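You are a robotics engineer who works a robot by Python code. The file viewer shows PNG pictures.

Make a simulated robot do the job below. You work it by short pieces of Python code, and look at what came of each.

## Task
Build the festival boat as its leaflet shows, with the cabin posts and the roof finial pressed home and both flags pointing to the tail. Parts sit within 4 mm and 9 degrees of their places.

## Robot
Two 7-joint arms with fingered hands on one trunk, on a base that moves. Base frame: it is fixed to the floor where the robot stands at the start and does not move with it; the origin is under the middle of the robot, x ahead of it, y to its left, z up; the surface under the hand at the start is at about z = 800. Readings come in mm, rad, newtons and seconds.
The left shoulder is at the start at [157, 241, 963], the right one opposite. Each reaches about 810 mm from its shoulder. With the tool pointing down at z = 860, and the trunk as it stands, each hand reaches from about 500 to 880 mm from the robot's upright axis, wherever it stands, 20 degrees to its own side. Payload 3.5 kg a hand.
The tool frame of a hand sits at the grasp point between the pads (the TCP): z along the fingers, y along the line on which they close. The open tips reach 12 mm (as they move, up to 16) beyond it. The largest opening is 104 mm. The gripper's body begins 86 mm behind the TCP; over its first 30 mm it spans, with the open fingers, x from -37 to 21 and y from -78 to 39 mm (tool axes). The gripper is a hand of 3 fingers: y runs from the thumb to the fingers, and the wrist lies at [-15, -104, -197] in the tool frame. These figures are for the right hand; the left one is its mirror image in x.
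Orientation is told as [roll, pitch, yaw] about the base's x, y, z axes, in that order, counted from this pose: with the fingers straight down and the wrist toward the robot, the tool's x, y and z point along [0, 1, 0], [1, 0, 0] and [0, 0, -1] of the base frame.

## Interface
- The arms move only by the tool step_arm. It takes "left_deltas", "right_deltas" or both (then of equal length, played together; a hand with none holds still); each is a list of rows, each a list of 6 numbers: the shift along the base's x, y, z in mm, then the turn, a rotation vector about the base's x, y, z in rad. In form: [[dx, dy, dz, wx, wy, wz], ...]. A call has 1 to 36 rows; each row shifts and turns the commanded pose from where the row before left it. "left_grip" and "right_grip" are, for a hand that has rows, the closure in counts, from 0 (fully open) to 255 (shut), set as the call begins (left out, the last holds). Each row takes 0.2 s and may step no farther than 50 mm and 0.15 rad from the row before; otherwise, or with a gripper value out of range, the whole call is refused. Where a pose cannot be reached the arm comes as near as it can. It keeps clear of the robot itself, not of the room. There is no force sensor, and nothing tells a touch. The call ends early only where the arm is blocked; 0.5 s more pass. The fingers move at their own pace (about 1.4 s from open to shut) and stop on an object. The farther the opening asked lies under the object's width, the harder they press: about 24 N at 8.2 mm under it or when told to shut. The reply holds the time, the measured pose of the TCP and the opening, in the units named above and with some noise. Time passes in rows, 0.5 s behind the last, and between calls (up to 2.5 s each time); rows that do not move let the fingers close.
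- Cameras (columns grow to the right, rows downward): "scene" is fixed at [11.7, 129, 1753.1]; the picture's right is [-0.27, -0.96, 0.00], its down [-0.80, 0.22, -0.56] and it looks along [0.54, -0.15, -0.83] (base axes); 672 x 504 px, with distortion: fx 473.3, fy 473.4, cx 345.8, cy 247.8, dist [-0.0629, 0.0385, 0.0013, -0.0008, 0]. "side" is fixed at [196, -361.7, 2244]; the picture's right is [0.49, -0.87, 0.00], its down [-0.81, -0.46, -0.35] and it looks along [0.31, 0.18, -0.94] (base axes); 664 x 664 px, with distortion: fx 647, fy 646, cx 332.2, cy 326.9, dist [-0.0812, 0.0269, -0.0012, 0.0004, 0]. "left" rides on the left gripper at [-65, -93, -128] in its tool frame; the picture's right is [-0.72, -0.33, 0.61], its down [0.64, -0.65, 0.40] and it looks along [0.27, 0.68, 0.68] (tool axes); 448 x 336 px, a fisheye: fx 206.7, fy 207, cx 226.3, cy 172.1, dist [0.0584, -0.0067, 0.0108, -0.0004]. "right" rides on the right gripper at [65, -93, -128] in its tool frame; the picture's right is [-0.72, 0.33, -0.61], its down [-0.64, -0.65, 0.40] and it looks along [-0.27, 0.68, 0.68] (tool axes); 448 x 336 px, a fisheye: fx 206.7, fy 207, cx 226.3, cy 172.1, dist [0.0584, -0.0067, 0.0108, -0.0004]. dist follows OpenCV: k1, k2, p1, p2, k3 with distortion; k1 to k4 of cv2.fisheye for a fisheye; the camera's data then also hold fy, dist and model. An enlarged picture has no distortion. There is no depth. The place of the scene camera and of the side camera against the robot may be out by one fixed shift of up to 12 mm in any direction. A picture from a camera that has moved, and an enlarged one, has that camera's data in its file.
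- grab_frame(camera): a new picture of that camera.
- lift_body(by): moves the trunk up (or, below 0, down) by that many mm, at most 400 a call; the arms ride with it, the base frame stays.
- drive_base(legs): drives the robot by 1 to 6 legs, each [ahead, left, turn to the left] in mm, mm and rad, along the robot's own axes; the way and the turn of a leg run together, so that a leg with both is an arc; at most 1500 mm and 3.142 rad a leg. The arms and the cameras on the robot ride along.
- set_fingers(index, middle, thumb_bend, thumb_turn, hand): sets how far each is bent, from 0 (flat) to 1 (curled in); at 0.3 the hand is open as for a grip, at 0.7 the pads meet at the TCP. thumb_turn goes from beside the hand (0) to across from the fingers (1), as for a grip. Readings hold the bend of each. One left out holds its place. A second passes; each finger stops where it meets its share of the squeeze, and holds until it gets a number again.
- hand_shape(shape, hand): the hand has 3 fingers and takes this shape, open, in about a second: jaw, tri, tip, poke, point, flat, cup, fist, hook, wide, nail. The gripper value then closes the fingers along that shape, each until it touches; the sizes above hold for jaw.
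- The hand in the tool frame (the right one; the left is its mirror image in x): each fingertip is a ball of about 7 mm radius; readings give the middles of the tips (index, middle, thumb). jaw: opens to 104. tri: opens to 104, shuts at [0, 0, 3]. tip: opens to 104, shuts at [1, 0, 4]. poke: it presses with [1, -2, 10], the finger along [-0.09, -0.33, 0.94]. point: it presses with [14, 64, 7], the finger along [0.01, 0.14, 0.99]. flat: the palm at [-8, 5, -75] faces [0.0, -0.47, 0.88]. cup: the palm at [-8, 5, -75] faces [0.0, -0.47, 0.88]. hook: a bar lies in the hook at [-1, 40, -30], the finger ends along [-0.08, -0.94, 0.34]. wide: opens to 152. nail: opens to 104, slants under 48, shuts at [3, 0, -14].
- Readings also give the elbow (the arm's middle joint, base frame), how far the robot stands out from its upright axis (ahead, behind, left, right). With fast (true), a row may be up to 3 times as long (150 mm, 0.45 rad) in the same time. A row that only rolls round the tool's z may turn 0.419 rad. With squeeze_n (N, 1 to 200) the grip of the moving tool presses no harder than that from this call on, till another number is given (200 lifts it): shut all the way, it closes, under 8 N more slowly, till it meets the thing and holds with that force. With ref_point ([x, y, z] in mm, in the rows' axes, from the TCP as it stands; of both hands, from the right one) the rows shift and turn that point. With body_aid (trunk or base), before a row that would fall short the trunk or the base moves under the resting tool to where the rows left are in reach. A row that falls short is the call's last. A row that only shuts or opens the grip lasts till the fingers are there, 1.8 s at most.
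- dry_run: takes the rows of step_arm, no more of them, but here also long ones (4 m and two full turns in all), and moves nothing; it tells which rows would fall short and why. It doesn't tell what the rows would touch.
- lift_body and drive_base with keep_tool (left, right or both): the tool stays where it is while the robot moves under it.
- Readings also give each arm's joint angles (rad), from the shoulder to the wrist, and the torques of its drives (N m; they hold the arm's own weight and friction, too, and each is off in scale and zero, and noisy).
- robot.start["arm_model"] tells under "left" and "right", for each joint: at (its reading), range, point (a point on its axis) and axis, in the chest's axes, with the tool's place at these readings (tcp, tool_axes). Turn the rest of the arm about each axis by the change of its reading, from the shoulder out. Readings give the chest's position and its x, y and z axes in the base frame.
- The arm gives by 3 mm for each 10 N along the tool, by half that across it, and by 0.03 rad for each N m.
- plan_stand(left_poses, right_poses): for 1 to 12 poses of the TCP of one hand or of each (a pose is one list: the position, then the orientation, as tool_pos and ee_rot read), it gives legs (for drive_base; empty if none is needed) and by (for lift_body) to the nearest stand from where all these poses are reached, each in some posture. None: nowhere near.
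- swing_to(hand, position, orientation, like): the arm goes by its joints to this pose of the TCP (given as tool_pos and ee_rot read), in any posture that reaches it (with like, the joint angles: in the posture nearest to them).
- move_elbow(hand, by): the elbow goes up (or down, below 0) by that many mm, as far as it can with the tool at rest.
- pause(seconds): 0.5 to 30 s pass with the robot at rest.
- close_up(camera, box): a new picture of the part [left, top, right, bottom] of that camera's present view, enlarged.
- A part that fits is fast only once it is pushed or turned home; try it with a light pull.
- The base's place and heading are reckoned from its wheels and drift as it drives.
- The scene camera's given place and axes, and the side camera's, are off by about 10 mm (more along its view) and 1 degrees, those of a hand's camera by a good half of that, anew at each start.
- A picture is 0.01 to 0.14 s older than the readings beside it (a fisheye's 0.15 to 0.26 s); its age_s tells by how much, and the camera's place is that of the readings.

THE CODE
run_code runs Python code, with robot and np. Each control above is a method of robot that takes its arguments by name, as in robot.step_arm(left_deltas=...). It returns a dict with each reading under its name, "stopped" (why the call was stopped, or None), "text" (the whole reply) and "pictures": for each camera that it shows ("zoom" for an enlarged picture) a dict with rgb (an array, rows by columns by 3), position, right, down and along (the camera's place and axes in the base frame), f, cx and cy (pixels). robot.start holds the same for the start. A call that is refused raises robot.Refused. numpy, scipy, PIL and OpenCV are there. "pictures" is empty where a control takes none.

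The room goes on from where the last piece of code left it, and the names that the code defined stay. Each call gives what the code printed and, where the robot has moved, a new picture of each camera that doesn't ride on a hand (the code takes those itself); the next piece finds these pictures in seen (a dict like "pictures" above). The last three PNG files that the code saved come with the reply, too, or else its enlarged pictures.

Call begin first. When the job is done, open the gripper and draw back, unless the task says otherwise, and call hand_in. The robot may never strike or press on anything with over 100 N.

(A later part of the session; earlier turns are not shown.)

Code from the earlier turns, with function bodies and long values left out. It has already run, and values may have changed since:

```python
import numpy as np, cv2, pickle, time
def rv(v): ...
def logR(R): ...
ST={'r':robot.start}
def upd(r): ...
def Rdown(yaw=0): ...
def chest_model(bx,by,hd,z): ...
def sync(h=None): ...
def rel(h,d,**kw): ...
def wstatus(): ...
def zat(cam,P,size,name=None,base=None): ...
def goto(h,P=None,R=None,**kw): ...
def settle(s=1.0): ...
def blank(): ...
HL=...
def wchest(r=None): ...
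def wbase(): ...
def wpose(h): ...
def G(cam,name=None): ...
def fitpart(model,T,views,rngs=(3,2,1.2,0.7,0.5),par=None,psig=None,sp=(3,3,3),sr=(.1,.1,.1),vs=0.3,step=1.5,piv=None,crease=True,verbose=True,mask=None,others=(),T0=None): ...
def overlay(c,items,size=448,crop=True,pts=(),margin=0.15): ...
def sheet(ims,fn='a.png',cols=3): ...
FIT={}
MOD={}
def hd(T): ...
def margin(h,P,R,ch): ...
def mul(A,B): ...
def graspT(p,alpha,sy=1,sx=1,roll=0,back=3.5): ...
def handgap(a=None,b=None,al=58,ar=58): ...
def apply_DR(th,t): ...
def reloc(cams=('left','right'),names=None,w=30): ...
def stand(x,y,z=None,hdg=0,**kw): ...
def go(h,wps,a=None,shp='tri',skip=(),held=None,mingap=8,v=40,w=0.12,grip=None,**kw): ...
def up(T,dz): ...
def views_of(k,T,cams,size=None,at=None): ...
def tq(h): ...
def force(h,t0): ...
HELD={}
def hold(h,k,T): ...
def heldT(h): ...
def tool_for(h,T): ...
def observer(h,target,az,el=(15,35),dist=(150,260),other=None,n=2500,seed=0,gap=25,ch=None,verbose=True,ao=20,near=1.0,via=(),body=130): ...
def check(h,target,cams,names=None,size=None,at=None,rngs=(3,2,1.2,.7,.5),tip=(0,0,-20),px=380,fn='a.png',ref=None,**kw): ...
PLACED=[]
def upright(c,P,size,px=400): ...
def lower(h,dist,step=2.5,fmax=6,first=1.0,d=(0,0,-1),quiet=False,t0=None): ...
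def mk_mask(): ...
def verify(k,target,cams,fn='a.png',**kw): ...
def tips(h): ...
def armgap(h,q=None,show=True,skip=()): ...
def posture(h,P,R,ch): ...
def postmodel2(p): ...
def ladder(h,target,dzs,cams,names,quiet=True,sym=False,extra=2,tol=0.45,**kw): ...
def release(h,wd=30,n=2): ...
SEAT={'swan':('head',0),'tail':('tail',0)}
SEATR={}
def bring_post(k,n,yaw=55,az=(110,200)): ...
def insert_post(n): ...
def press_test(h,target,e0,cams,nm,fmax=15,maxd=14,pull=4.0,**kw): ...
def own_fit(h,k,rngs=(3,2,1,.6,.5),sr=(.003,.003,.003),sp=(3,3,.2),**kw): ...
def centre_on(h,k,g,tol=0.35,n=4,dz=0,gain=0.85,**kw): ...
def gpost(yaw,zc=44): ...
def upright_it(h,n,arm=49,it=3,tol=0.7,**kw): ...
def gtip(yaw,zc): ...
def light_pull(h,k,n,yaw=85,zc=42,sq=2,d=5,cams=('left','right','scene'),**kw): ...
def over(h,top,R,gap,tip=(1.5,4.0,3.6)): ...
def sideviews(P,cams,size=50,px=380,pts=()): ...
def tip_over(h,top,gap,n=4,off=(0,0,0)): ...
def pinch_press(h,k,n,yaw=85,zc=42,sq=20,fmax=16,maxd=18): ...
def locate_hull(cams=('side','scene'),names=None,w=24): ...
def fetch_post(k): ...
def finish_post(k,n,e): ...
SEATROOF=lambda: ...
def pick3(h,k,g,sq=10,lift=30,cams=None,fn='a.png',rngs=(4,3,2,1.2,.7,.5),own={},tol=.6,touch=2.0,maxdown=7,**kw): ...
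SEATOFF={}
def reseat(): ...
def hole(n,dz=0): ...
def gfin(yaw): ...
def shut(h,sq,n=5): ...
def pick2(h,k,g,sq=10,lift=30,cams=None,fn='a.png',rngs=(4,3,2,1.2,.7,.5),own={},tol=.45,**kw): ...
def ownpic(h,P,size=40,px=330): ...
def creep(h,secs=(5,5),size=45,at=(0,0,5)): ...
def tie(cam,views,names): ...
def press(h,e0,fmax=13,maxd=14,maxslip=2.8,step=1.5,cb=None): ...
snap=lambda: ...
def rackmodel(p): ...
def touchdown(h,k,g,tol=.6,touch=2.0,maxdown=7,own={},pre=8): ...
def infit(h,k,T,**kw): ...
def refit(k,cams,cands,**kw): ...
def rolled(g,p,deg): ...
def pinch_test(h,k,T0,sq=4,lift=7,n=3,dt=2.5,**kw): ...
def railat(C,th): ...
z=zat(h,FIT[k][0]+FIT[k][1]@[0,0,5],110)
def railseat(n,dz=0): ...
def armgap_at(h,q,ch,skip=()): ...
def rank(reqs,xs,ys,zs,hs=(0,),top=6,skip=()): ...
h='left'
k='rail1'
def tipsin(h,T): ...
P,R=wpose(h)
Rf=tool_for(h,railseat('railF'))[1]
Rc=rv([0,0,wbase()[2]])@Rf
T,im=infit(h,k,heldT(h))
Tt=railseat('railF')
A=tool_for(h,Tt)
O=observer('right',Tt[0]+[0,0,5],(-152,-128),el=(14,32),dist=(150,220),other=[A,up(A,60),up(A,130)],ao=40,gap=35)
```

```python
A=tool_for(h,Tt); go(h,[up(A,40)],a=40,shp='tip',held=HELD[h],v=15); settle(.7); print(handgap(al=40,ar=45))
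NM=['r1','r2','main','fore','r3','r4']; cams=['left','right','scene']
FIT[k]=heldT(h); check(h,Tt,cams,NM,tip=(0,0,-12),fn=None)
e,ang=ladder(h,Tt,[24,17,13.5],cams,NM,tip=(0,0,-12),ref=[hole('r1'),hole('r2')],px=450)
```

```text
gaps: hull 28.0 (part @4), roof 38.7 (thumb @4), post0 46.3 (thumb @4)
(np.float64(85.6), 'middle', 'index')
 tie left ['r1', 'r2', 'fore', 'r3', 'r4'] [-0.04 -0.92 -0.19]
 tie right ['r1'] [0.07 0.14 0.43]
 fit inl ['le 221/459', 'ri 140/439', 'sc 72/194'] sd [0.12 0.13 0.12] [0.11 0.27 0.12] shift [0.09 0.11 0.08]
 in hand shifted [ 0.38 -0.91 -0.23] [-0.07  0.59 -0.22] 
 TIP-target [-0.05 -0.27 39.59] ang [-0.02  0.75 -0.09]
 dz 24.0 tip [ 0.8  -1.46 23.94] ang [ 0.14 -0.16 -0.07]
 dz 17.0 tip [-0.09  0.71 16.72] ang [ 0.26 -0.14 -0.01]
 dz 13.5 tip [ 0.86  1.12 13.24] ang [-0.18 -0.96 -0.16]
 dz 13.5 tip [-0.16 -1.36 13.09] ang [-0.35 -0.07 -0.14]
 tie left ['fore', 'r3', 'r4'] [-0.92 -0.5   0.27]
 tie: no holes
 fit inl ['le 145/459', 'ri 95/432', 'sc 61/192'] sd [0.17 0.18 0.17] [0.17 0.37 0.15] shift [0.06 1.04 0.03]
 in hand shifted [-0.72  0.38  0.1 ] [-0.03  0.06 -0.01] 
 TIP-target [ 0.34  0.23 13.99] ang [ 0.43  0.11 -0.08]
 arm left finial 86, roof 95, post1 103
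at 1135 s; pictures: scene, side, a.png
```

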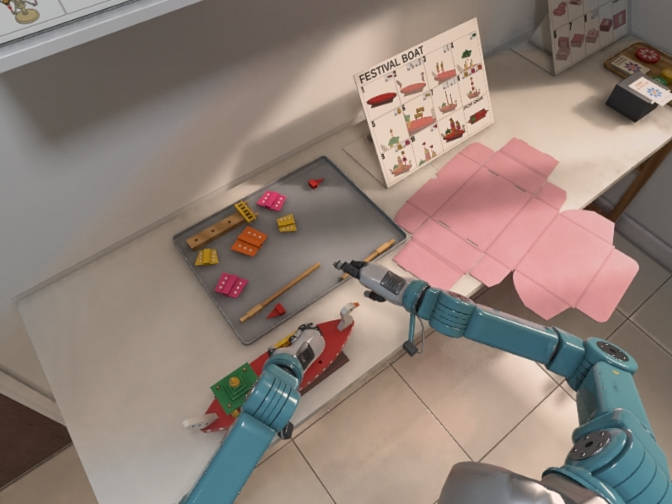

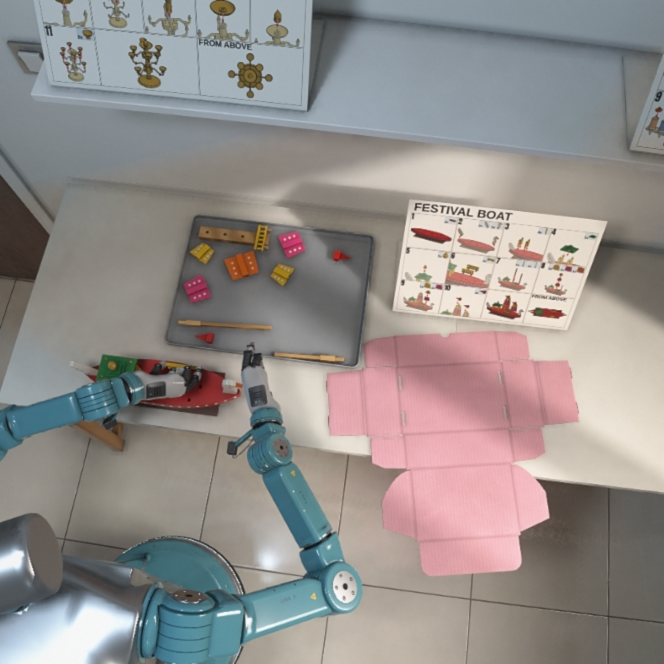

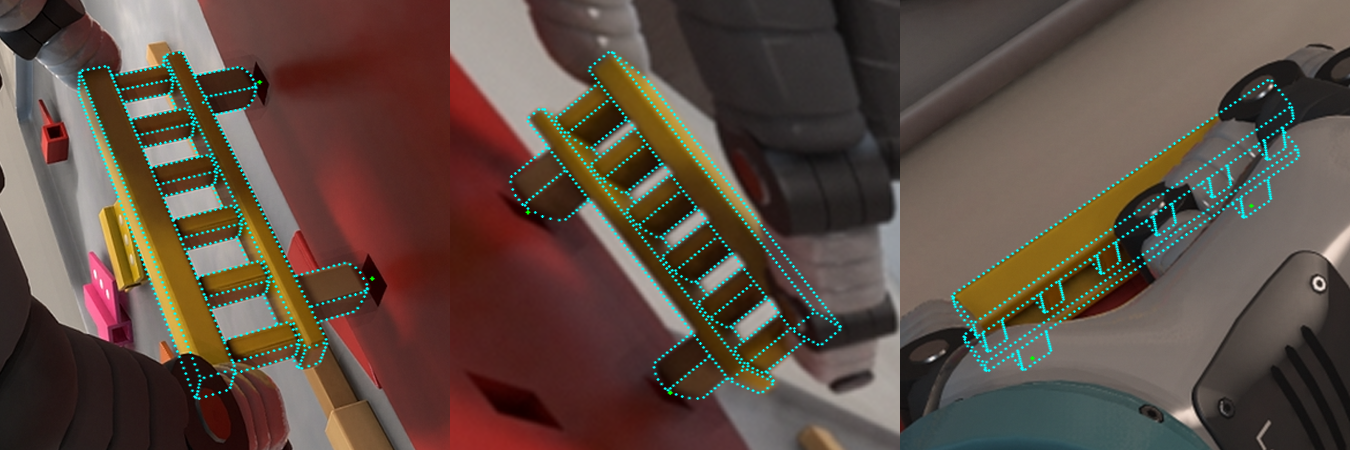

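```python
ok,d=lower(h,15,step=1,fmax=3)
e,ang=check(h,Tt,cams,NM,tip=(0,0,-12),ref=[hole('r1'),hole('r2')],px=450)
```

```text
lower 2.0:[0.1, -0.0, -0.1] 3.0:[0.9, -0.8, -0.8] 4.0:[1.0, -1.0, -0.8] 5.0:[0.3, 0.0, -0.2] 6.0:[0.1, -0.2, 0.0] 7.0:[0.8, -0.2, -1.0] 8.0:[1.1, -0.8, -0.7] 9.0:[1.2, -1.5, -0.4] 10.0:[0.9, -0.4, -0.3] 11.0:[0.5, 0.3, 0.1] 12.0:[0.5, 0.2, 0.4] 13.0:[0.4, 0.1, 0.3] 14.0:[1.9, -0.4, -0.5] 15.0:[1.1, 0.4, 1.1]
 moved [ -1.41  -0.19 -13.85] cmd 15.0 F [ 1.4  -0.09  0.95]
 tie left ['fore', 'r3', 'r4'] [-0.88 -0.7   0.04]
 tie: no holes
 fit inl ['le 100/391', 'ri 57/295', 'sc 56/153'] sd [0.21 0.22 0.18] [0.21 0.57 0.21] shift [0.11 1.3  0.01]
 in hand shifted [ 0.9  -0.04  0.22] [-0.17 -2.43  0.  ] 
 TIP-target [ 0.33 -0.06  0.38] ang [ 0.2  -2.32 -0.01]
at 1143 s; pictures: scene, side, a.png
```

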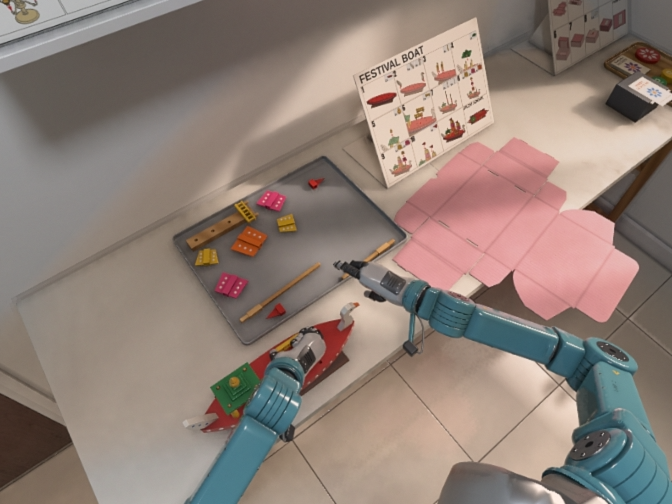

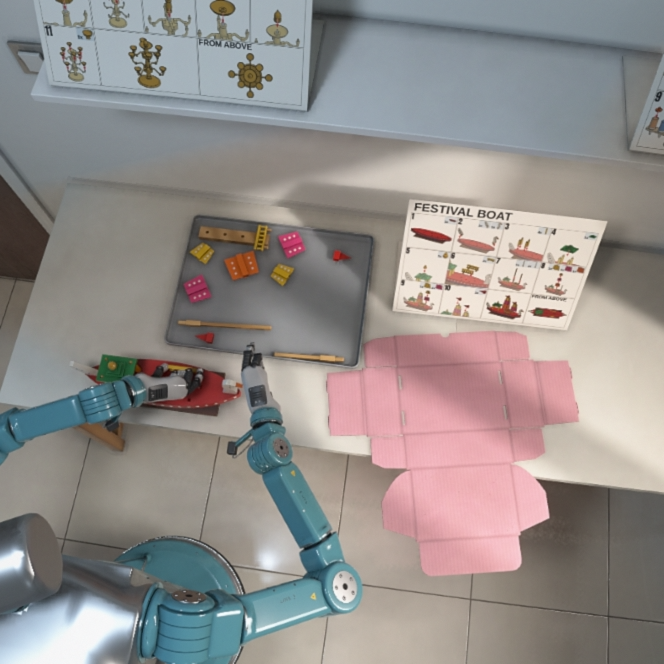

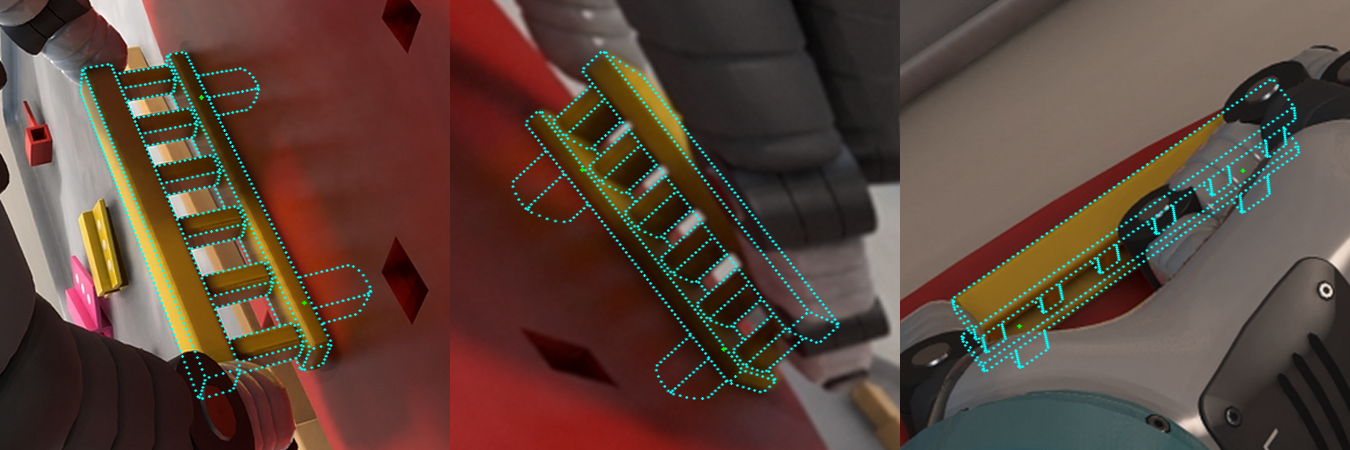

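```python
rel(h,[.8,0,-.8]); settle(.5); print(force(h,ST['t0']))
release(h,77,n=5); settle(.8); print(ST['r']['left_fingertips'])
P,R=wpose(h); go(h,[(P+[-10,0,45],R)],shp='tip',skip=(k,),mingap=5,v=10); settle(.7)
PLACED.append(k); SEAT[k]=('railF',0); SEATR[k]=rv([0,0,np.pi]); locate_hull(); reseat()
verify(k,Tt,['left','right','scene','side'])
```

```text
[ 1.91 -0.23  1.93]
[[-0.4, 45.9, 3.7], [7.9, -4.4, -47.1], [1.1, -45.9, 2.8]]
 gaps: hull 9.4 (index @0), roof 33.8 (thumb @1), post0 39.3 (thumb @0)
 hull: too few holes 2
 fit inl ['le 174/372', 'ri 110/377', 'sc 32/124', 'si 38/91'] sd [0.22 0.24 0.24] [0.15 0.58 0.16] shift [0.35 0.34 0.03 0.08]
 rail1 moved [ 0.28  0.77 -0.51] turn [ 0.15  0.13 -0.02]
at 1149 s; pictures: scene, side, a.png
```

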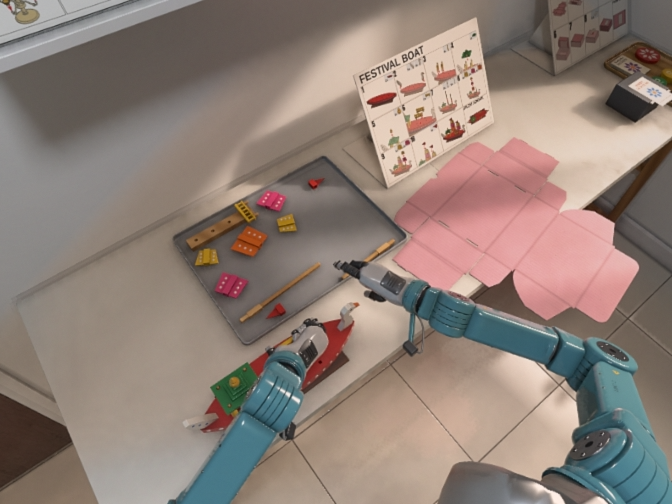

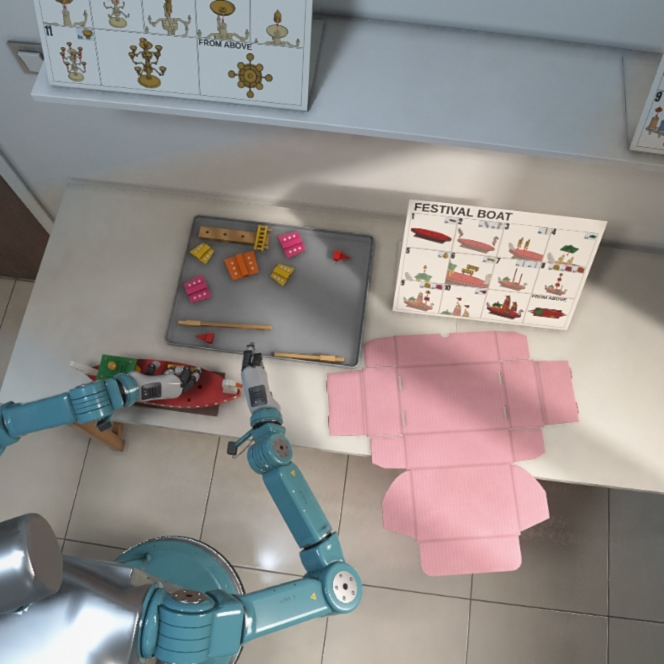

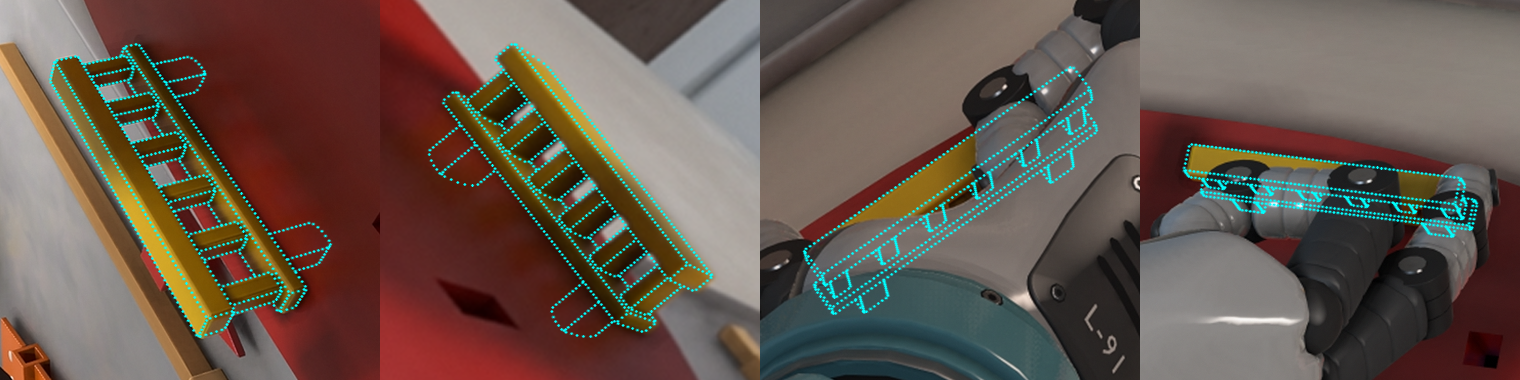

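```python
P,R=wpose(h); go(h,[(P+[10,0,110],R),([450,150,1060],R)],shp='tip',mingap=10); settle(.5); locate_hull()
tgt=hole('roof',52)
O=observer('right',tgt,(-175,-140),el=(-3,8),dist=(130,200),gap=35,ao=46)
go('right',[(wpose('right')[0]+[-60,-20,60],wpose('right')[1]),O],shp='tip',mingap=18); settle(.8); armgap('right')
z=zat('right',hole('roof',50),150); sheet([upright(z,hole('roof',50),130,700),overlay(z,[(MOD[n],FIT[n]) for n in ('roof','finial','post0','post1','post2','post3')],700)],cols=2)
```

```text
gaps: roof 35.6 (thumb @0), rail1 35.9 (index @0), post0 44.1 (thumb @0)
 hull moved [-0.  0.] 0.00 deg n 8 rms 0.01
 observer [423.01  19.83 956.18] az,el [-143.36    6.08] d 131 margin 0.42 rot 0.45
 gaps: swan -1.1 (thumb @8), rail1 35.7 (thumb @14), hull 50.4 (thumb @0)
Traceback (most recent call last):
  File "code154", line 4, in <module>
    go('right',[(wpose('right')[0]+[-60,-20,60],wpose('right')[1]),O],shp='tip',mingap=18); settle(.8); armgap('right')
    ~~^^^^^^^^^^^^^^^^^^^^^^^^^^^^^^^^^^^^^^^^^^^^^^^^^^^^^^^^^^^^^^^^^^^^^^^^^^^^^^^^^^^^
RuntimeError: too close
at 1152 s; pictures: scene, side, 6151_zoom.png, 6152_zoom.png, 6153_zoom.png
```

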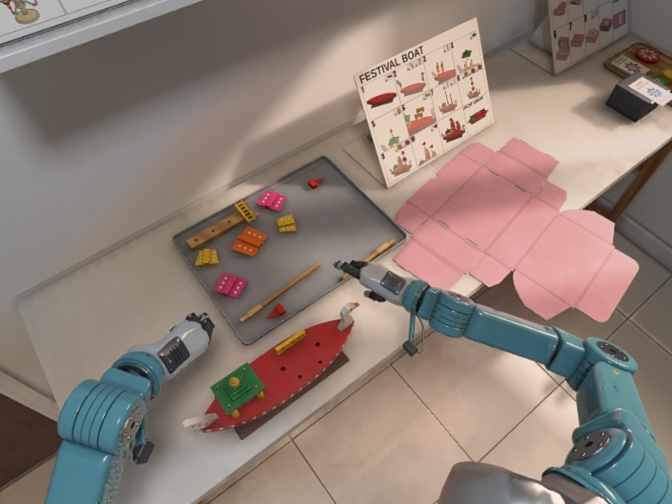

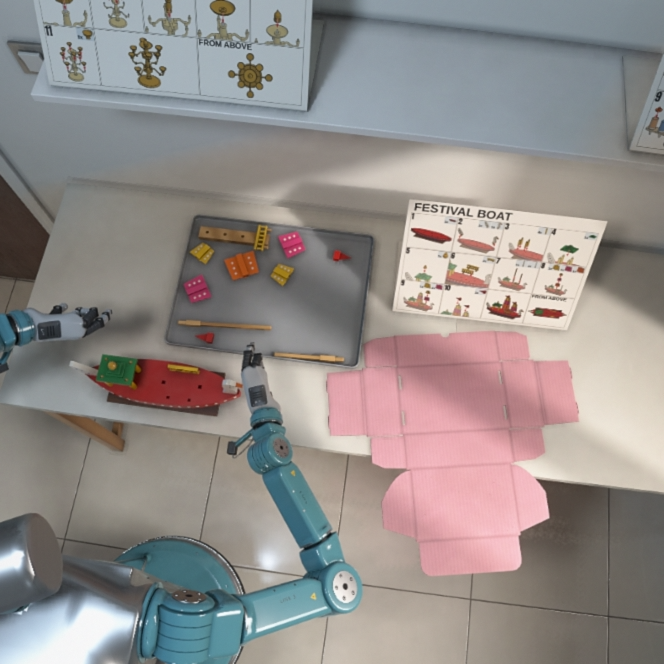

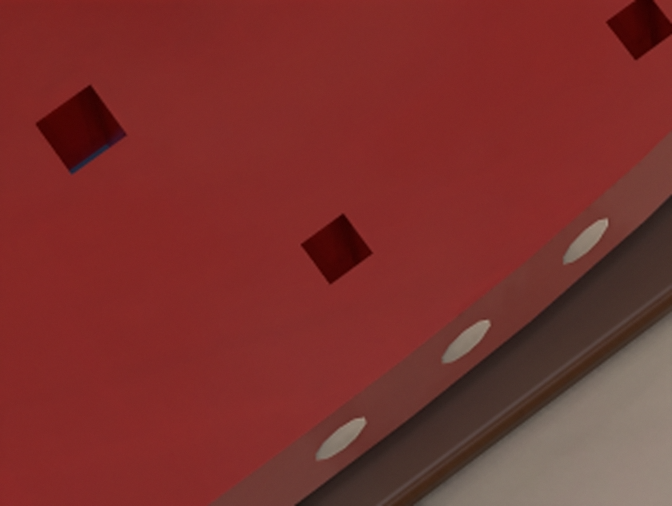

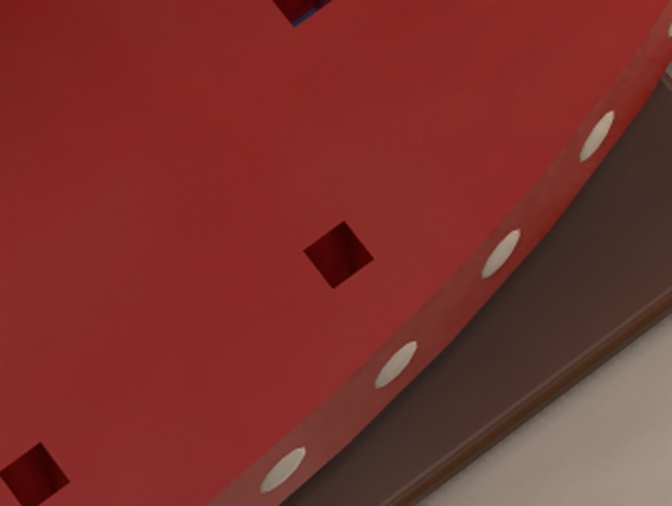

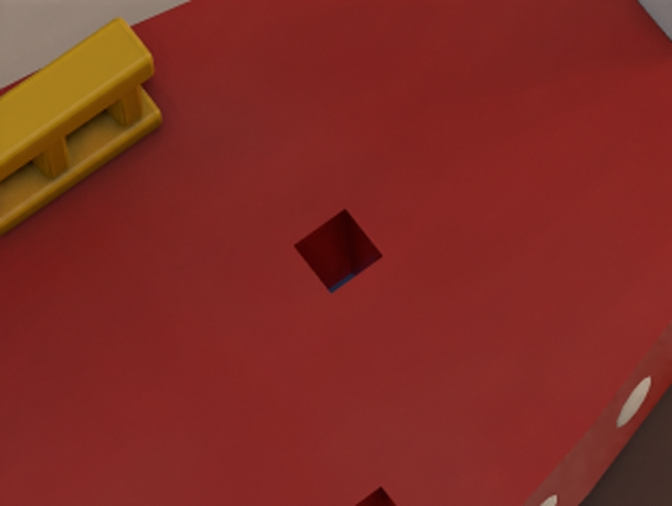

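```python
P,R=wpose('right')
go('right',[(P+[0,0,130],R),up(O,80),O],shp='tip',mingap=18); settle(.8); armgap('right'); print(handgap(al=46,ar=46))
z=zat('right',hole('roof',50),150); sheet([upright(z,hole('roof',50),130,700),overlay(z,[(MOD[n],FIT[n]) for n in ('roof','finial','post0','post1','post2','post3')],700)],cols=2)
```

```text
gaps: rail1 35.7 (thumb @19), swan 44.3 (thumb @0), hull 50.4 (thumb @0)
 hands (np.float64(36.5), 'index', 'index')
 arm right hull 119, roof 146, swan 147
(np.float64(57.5), 'index', 'index')
at 1156 s; pictures: scene, side, a.png
```

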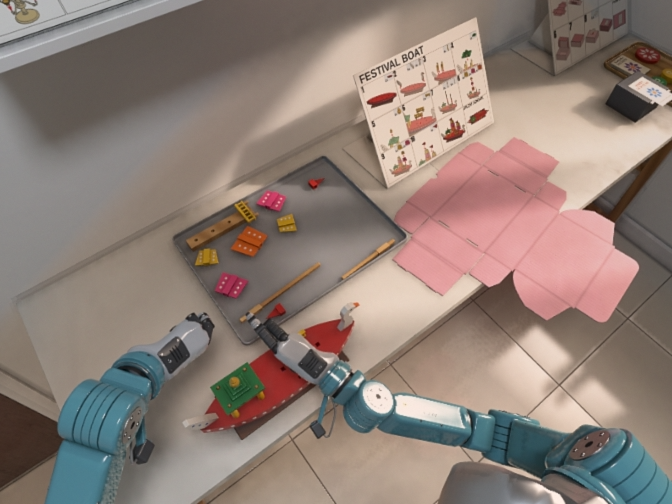

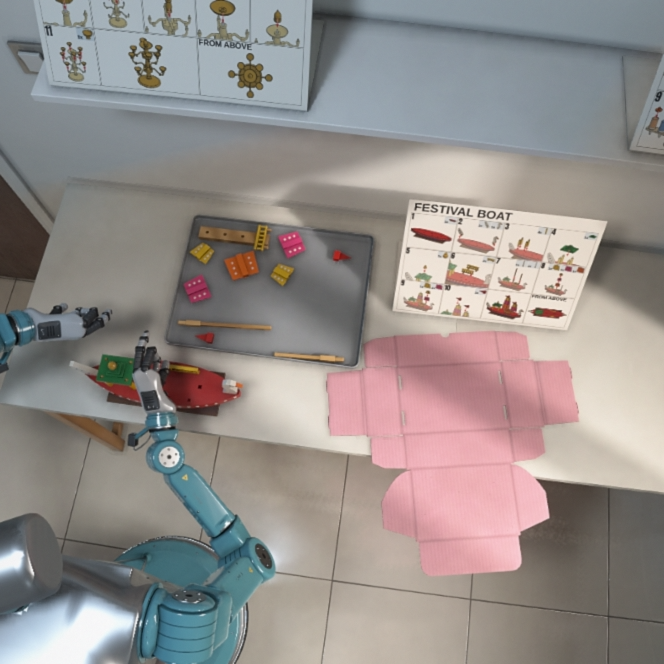

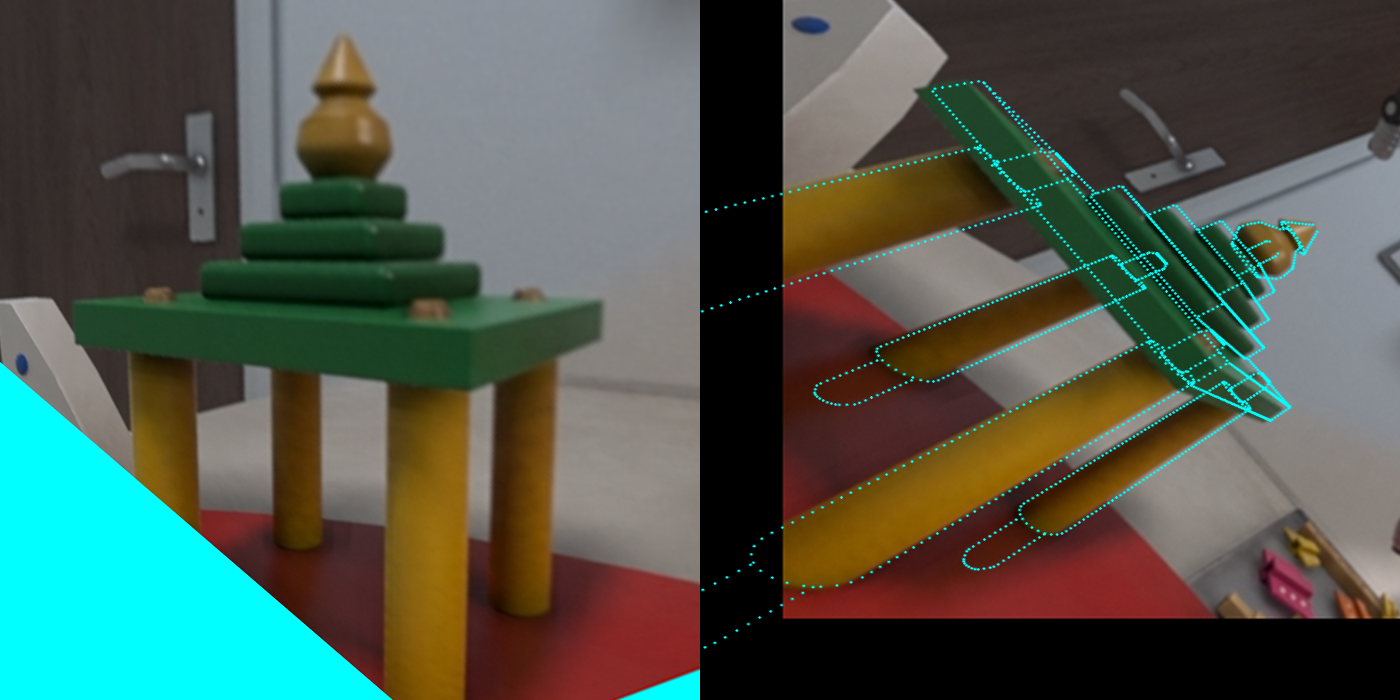

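```python
SEATOFF['roof'][2]=0; reseat()
P,R=wpose('right'); go('right',[(P+[0,-20,90],R),([425,-290,1040],Rdown(20))],shp='tip',mingap=18)
stand(48,140,1115,hdg=-28); settle(); armgap('left'); armgap('right')
k='rail2'; g=graspT([0,0,19.3],45,1); A=mul(FIT[k],g)
go(h,[up(A,110)],shp='tip',w=.1); armgap(h); go(h,[up(A,45)],shp='tip',v=20); settle(.8); armgap(h)
def findown(h,k,size=150,steps=(-6,0,6),fn='a.png',at=None):
    vs=views_of(k,FIT[k],[h],size,at); res=[]; mk=mk_mask()
    for dx in steps:
        for dy in steps:
            try: T,info=fitpart(MOD[k],(FIT[k][0]+[dx,dy,0],FIT[k][1]),vs,rngs=(4,2.5,1.5,.8,.5),sp=(5,5,.3),sr=(.003,.003,.03),mask=mk,verbose=False,vs=.01); res.append((info['inl'][0]/info['nvis'][0],T))
            except Exception: pass
    res.sort(key=lambda t:-t[0]); s,T=res[0]; d=FIT[k][0]-T[0]; print(' found %.2f'%s,'drift',d,'%.2f deg'%(hd(FIT[k])-hd(T)))
    if fn: sheet([overlay(vs[0],[(MOD[k],T)],450)],fn)
    d[2]=0; return s,d
s,d=findown(h,k)
```

```text
gaps: rail1 38.3 (thumb @0), roof 57.7 (thumb @0), hull 59.9 (thumb @0)
 hands (np.float64(48.5), 'index', 'index')
 base [ 46.65 143.84  -0.51] chest z 1116.0
 arm left tail 122, shelf 141, roof 153
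 arm right swan 332, hull 360, floor 369
 gaps: wall 48.4 (index @21), floor 122.5 (thumb @21)
 arm left tail 53, roof 68, post2 78
 gaps: rail2 35.8 (thumb @3), wall 47.6 (index @3), orange 49.0 (thumb @3)
 arm left tail 33, roof 55, post2 65
 found 0.80 drift [-2.44  2.72 -0.16] 0.07 deg
at 1171 s; pictures: scene, side, a.png
```

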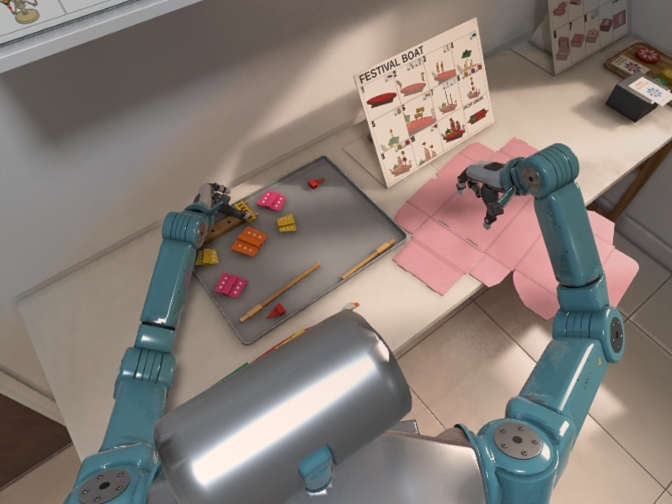

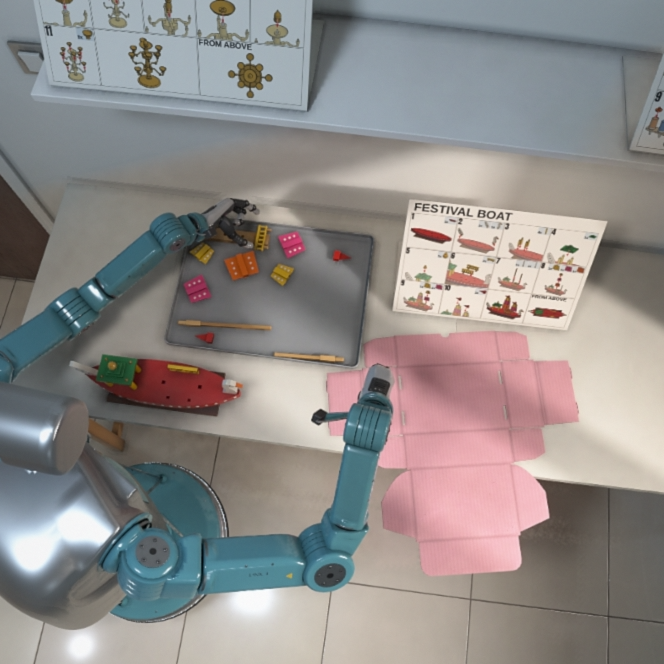

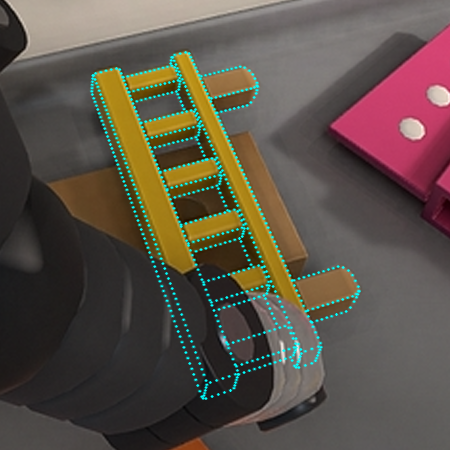

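```python
apply_DR(0,d); wstatus(); A=mul(FIT[k],g)
b=wbase()
for dz,dy,dh in ((0,0,0),(25,0,0),(40,0,0),(0,30,0),(20,20,-.08),(20,0,-.12)):
    ch=chest_model(b[0],b[1]+dy,b[2]+dh,1116+dz); p=posture(h,*A,ch); print(dz,dy,dh,'margin %.2f'%margin(h,*A,ch),p[2],armgap_at(h,p[0],ch))
print(posture(h,*wpose(h),wchest()))
```

```text
left [ 785.33 -101.45  872.69] x [-0.02  0.7  -0.71] y [1.   0.03 0.  ] z [ 0.02 -0.71 -0.7 ] w 76.3 
   q [ 1.06  0.2  -0.41  1.16  0.38 -0.93  1.13] elb [484.25 233.16 935.2 ]
right [ 381.38 -440.61 1017.35] x [ 0.19  0.98 -0.  ] y [ 0.98 -0.19 -0.  ] z [-0. -0. -1.] w 74.9 
   q [ 1.25  0.84 -0.36  1.68  1.1  -1.71  0.1 ] elb [  72.3  -393.84 1028.3 ]
base [ 44.21 146.56  -0.51] chest [ 109.02  106.6  1115.9 ] t 1171.3
0 0 0 margin 0.70 [496.7  254.98 950.14] (np.float64(56.563358780364176), 'tail')
25 0 0 margin 0.54 [485.33 243.68 977.57] (np.float64(67.23754087291732), 'tail')
40 0 0 margin 0.42 [478.41 233.84 996.3 ] (np.float64(75.70998284562422), 'tail')
0 30 0 margin 0.55 [499.58 257.15 967.31] (np.float64(71.28803264376845), 'tail')
20 20 -0.08 margin 0.65 [493.56 252.28 961.01] (np.float64(64.48633568148526), 'tail')
20 0 -0.12 margin 0.80 [500.21 257.96 952.84] (np.float64(63.372940413695666), 'tail')
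(array([ 1.17,  0.36, -0.75,  1.16,  0.53, -0.83,  1.36]), np.float64(0.7655455128389623), array([503.84, 263.65, 963.07]))
at 1171 s; pictures: none, as the robot has not moved
```

```python
upd(robot.lift_body(by=35)); sync(); settle(1); armgap(h); print(wpose(h)[0],wchest()[0])
goto(h,*up(A,40),v=10); settle(.8); armgap(h); s,d=findown(h,k,steps=(0,),fn=None); apply_DR(0,d)
goto(h,*up(A,14),v=8); settle(.6); ga=armgap(h)
assert ga>25
centre_on(h,k,g,tol=.7,n=2,gain=.75,dz=12); t0=tq(h)
rel(h,[0,0,-8],v=3); settle(.6); print(force(h,t0)); centre_on(h,k,g,tol=.5,n=4,gain=.75,dz=0); print(force(h,t0)); armgap(h)
T0=own_fit(h,k); print(tipsin(h,T0)); ST['t0']=t0
vs=views_of(k,FIT[k],['side','scene'],120)
sheet([overlay(zat(h,T0[0],120),[(MOD[k],T0)],400,pts=tips(h))]+[overlay(v,[(MOD[k],FIT[k])],400,pts=tips(h),margin=.4) for v in vs])
```

```text
arm left roof 37, tail 40, post2 45
[ 786.17 -101.81  908.31] [  99.1   113.78 1150.  ]
 arm left tail 39, roof 41, post2 50
 found 0.76 drift [-0.73  0.22 -0.15] 0.15 deg
 arm left tail 38, roof 38, post2 46
  centre [-0.13  1.2  -4.01] tool axes [ 3.69 -0.09  1.99]
  centre [-0.65  0.05  0.48] tool axes [-0.28 -0.65 -0.39]
[ 0.21 -0.18 -0.19]
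  centre [-1.    0.21 -4.38] tool axes [ 3.26 -0.98  2.94]
  centre [ 0.36  0.73 -0.85] tool axes [1.11 0.38 0.1 ]
  centre [ 0.34  0.61 -0.32] tool axes [ 0.65  0.36 -0.2 ]
  centre [0.21 0.67 0.11] tool axes [ 0.39  0.23 -0.55]
  centre [ 0.17 -0.83 -0.08] tool axes [-0.53  0.14  0.65]
[-0.03  0.81  0.55]
 arm left tail 35, roof 35, post2 44
[array([-0.33, 45.9 , 19.78]), array([30.25, -4.6 , 61.51]), array([ -0.03, -46.1 ,  21.27])]
at 1185 s; pictures: scene, side, a.png
```

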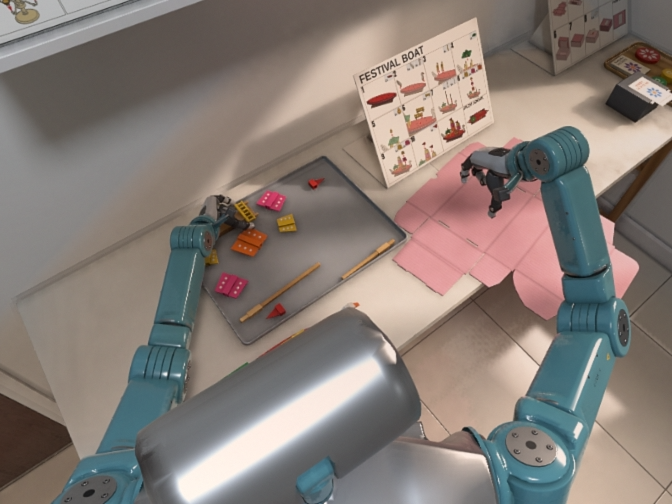

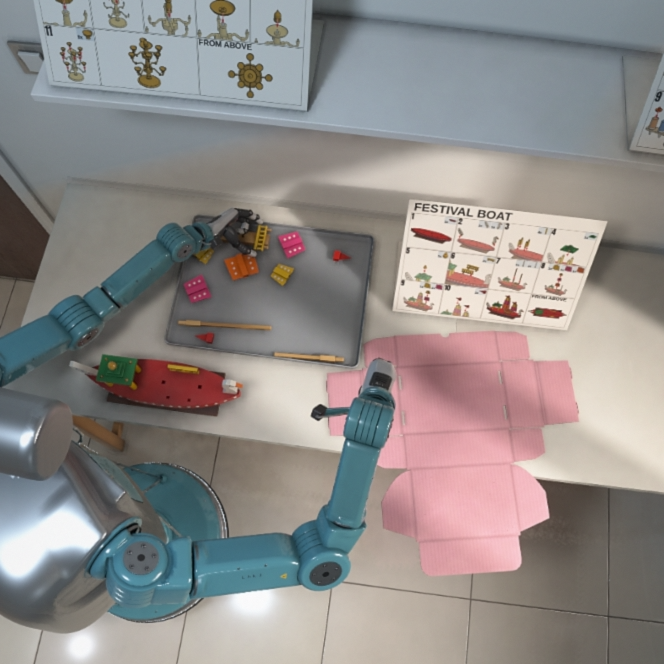

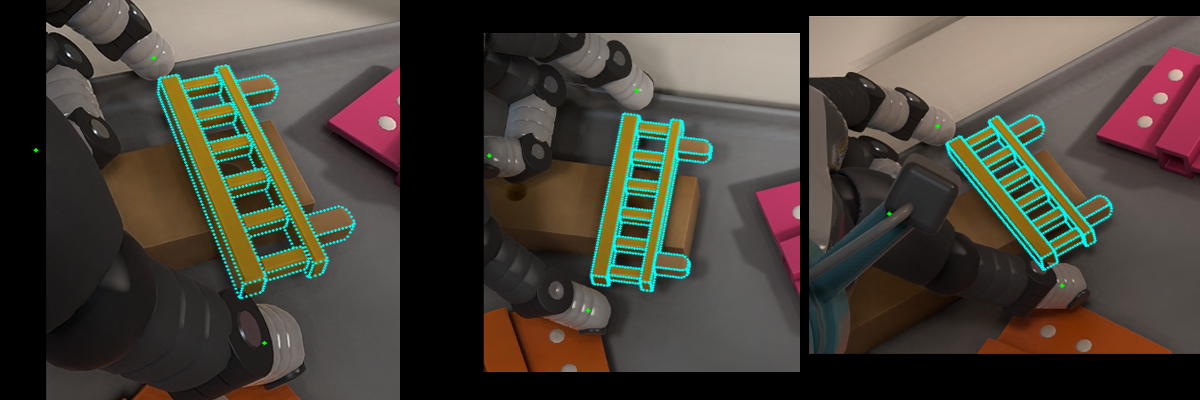

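```python
rel(h,[0,-.8,0]); T=pinch_test(h,k,T0,sq=5,lift=7,n=2,dt=4)
tp=tipsin(h,T); assert abs(tp[0][0])<2.5 and abs(tp[2][0])<2.5 and 16.3<tp[0][2]<21.5 and 16.3<tp[2][2]<21.5
hold(h,k,T); FIT[k]=T; P,R=wpose(h)
Rf=tool_for(h,railseat('railN'))[1]; Rc=rv([0,0,wbase()[2]])@Rf
go(h,[(P+[0,0,60],R),(P+[-40,30,150],R)],a=40,shp='tip',held=HELD[h],mingap=3,v=25); armgap(h)
go(h,[([640,-40,1050],Rc)],a=40,shp='tip',held=HELD[h],v=25,w=.09); settle(.6); armgap(h)
T,im=infit(h,k,heldT(h)); hold(h,k,T); FIT[k]=T; sheet([im])
```

```text
closed [[-0.2, 37.8, 3.7], [7.7, -2.8, -56.6], [0.1, -41.3, 3.0]] 62.6 [-0.11  0.34  0.36]
 part moved [-1.08  0.82 -0.12]
 lifted [[-0.2, 37.8, 3.7], [7.7, -2.8, -56.6], [0.1, -41.3, 3.0]]
 P [ 786.69 -124.24  830.82] x [ 0.01 -0.03  1.  ] tips in part [-0.2  38.97 17.44] [ -0.45 -40.13  18.07] 353/450 62.6
 P [ 786.77 -124.29  830.74] x [ 0.01 -0.03  1.  ] tips in part [-0.11 38.87 17.46] [ -0.35 -40.23  18.1 ] 366/450 62.6
 gaps: rack 7.3 (part @0), orange 10.8 (thumb @0), floor 19.2 (thumb @0)
 arm left tail 62, roof 84, post2 93
 gaps: floor 167.8 (thumb @0)
 arm left shelf 123, tail 172, floor 208
 P [ 644.05  -38.5  1030.49] x [-0.89  0.46  0.03] tips in part [-0.02 38.57 17.97] [  0.32 -40.53  18.6 ] 300/452 62.4
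at 1203 s; pictures: scene, side, a.png
```

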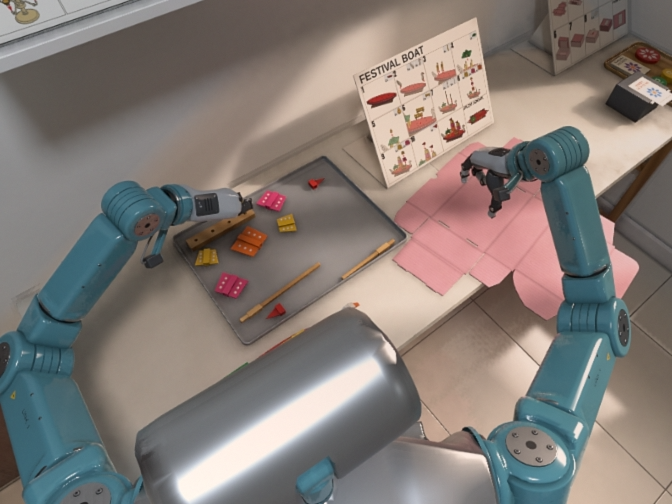

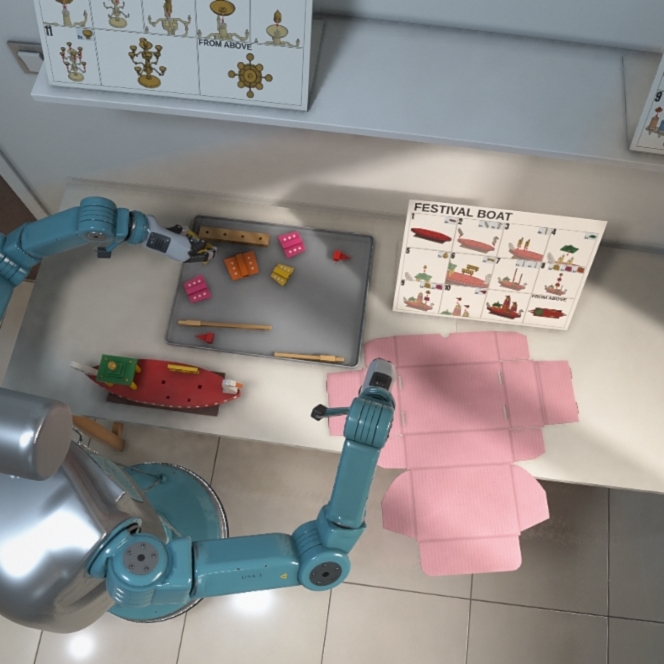

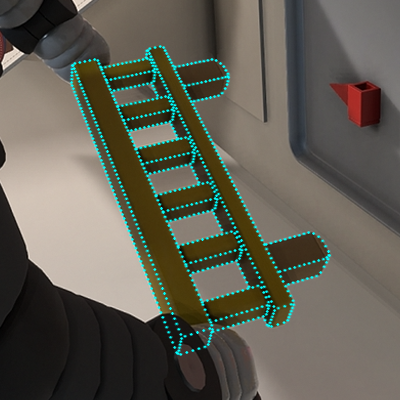

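```python
stand(-200,50,1135,hdg=0); settle(); locate_hull()
Tt=railseat('railN'); A=tool_for(h,Tt)
go(h,[up(A,150)],a=40,shp='tip',held=HELD[h],v=25); armgap(h); settle(.7); reloc(cams=('left',))
O=observer('right',Tt[0]+[0,0,5],(-150,-115),el=(14,32),dist=(150,220),other=[A,up(A,60),up(A,130)],ao=40,gap=35)
P,R=wpose('right'); go('right',[up(O,80),O],shp='tip',mingap=20); settle(.8); print(handgap(al=40,ar=45)); armgap('right')
reloc()
sheet([overlay(G(c),[(MOD[k],Tt)],600,crop=False,pts=[hole(n) for n in HL]) for c in ('left','right')],cols=2)
```

```text
base [-204.1    43.28    0.  ] chest z 1135.0
 hull moved [ 0.02 -0.03] 0.00 deg n 8 rms 0.01
 gaps: finial 41.9 (part @4), roof 58.2 (part @4), post1 82.2 (part @6)
 arm left tail 198, roof 200, finial 203
 drift at hull [  1.69 -10.04] -0.57 deg n 4 rms 0.07
 observer [219.8  -61.59 804.1 ] az,el [-129.1    27.43] d 170 margin 0.48 rot 1.74
 gaps: swan 50.6 (index @8), hull 75.2 (index @12), floor 79.3 (index @12)
 hands (np.float64(54.5), 'index', 'cam')
(np.float64(93.5), 'index', 'cam')
 arm right swan 158, hull 181, rail1 245
 drift at hull [-0.55  0.96] 0.33 deg n 5 rms 0.69
at 1216 s; pictures: scene, side, a.png
```

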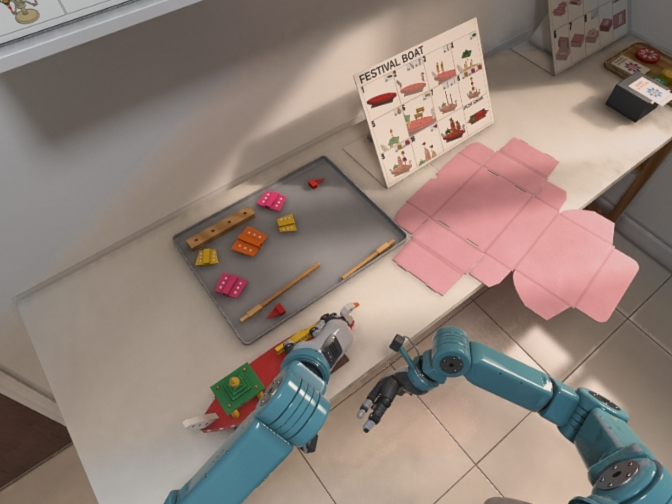

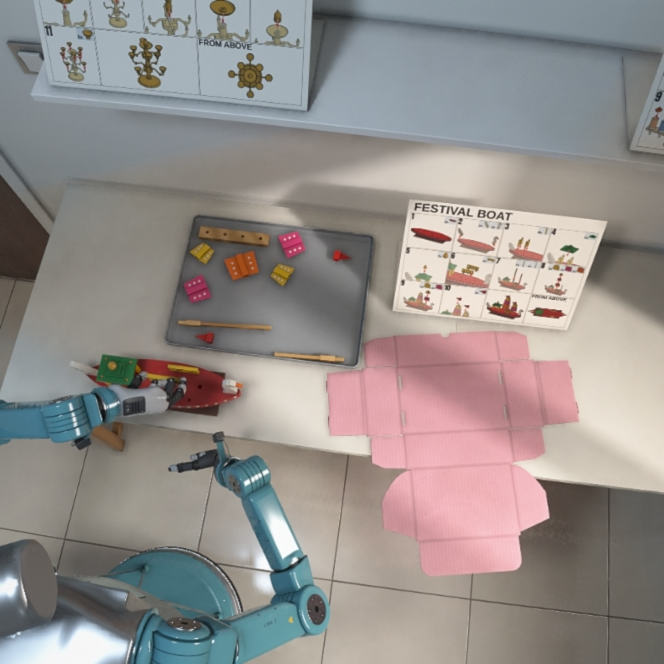

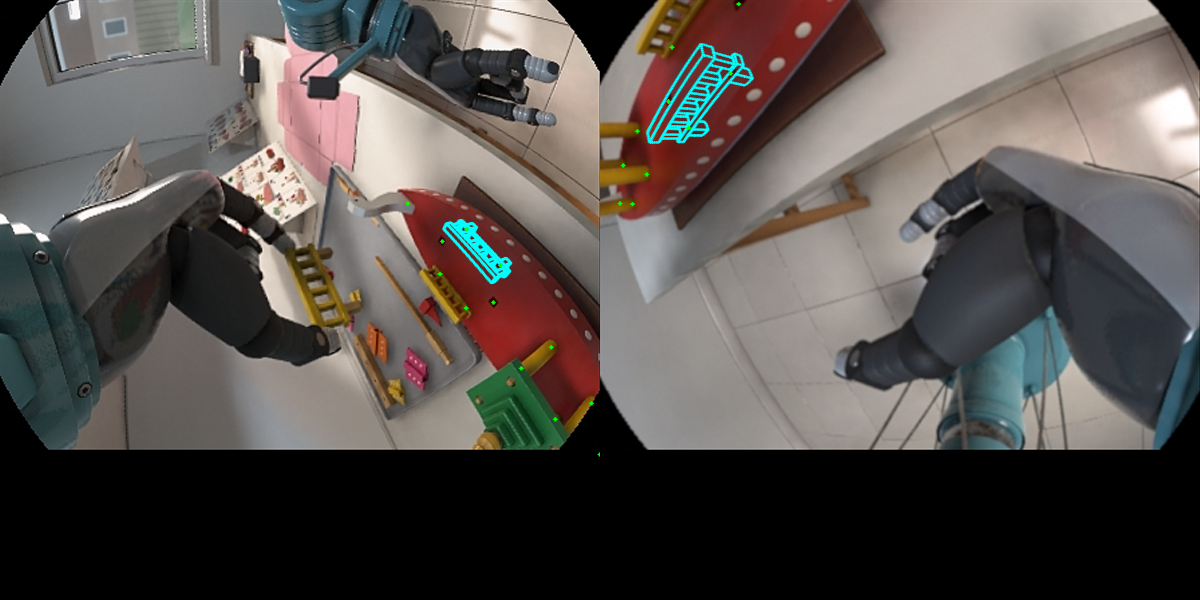

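```python
A=tool_for(h,Tt); go(h,[up(A,40)],a=40,shp='tip',held=HELD[h],v=15); settle(.7); print(handgap(al=40,ar=45))
NM=['r3','r4','main','fore']; cams=['left','right','scene']
FIT[k]=heldT(h); check(h,Tt,cams,NM,tip=(0,0,-12),fn=None)
e,ang=ladder(h,Tt,[24,17,13.5],cams,NM,tip=(0,0,-12),ref=[hole('r3'),hole('r4')],px=450)
```

```text
gaps: hull 28.0 (part @5), roof 42.9 (thumb @5), post1 52.3 (thumb @5)
 hands (np.float64(56.7), 'index', 'cam')
(np.float64(58.1), 'index', 'cam')
 tie left ['r3', 'r4', 'main', 'fore'] [-0.56  0.17 -0.6 ]
 tie right ['main'] [-0.53  0.65  0.42]
 fit inl ['le 341/453', 'ri 286/441', 'sc 123/163'] sd [0.11 0.11 0.12] [0.08 0.2  0.11] shift [0.19 0.08 0.11]
 in hand shifted [-0.1   0.21 -0.58] [-0.05  0.16 -0.03] 
 TIP-target [ 1.72  0.32 36.25] ang [-0.19  0.13 -0.19]
 dz 24.0 tip [-0.78 -0.39 25.92] ang [ 0.25 -0.37 -0.21]
 dz 17.0 tip [ 0.84  0.7  17.74] ang [-0.2  -0.18  0.17]
 dz 13.5 tip [-1.28 -0.16 13.51] ang [0.02 0.3  0.18]
 dz 13.5 tip [ 0.33  0.33 12.72] ang [ 0.47  0.1  -0.34]
 tie left ['main'] [-0.08  0.53 -0.51]
 tie: no holes
 fit inl ['le 280/450', 'ri 168/340', 'sc 105/166'] sd [0.14 0.14 0.16] [0.1  0.22 0.12] shift [0.07 0.53 0.06]
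 in hand shifted [-0.53  0.08 -0.85] [ 0.01 -0.07 -0.01] 
 TIP-target [ 0.4  -0.13 13.67] ang [-0.24 -0.15  0.16]
 arm left roof 141, finial 141, post1 146
at 1226 s; pictures: scene, side, a.png
```

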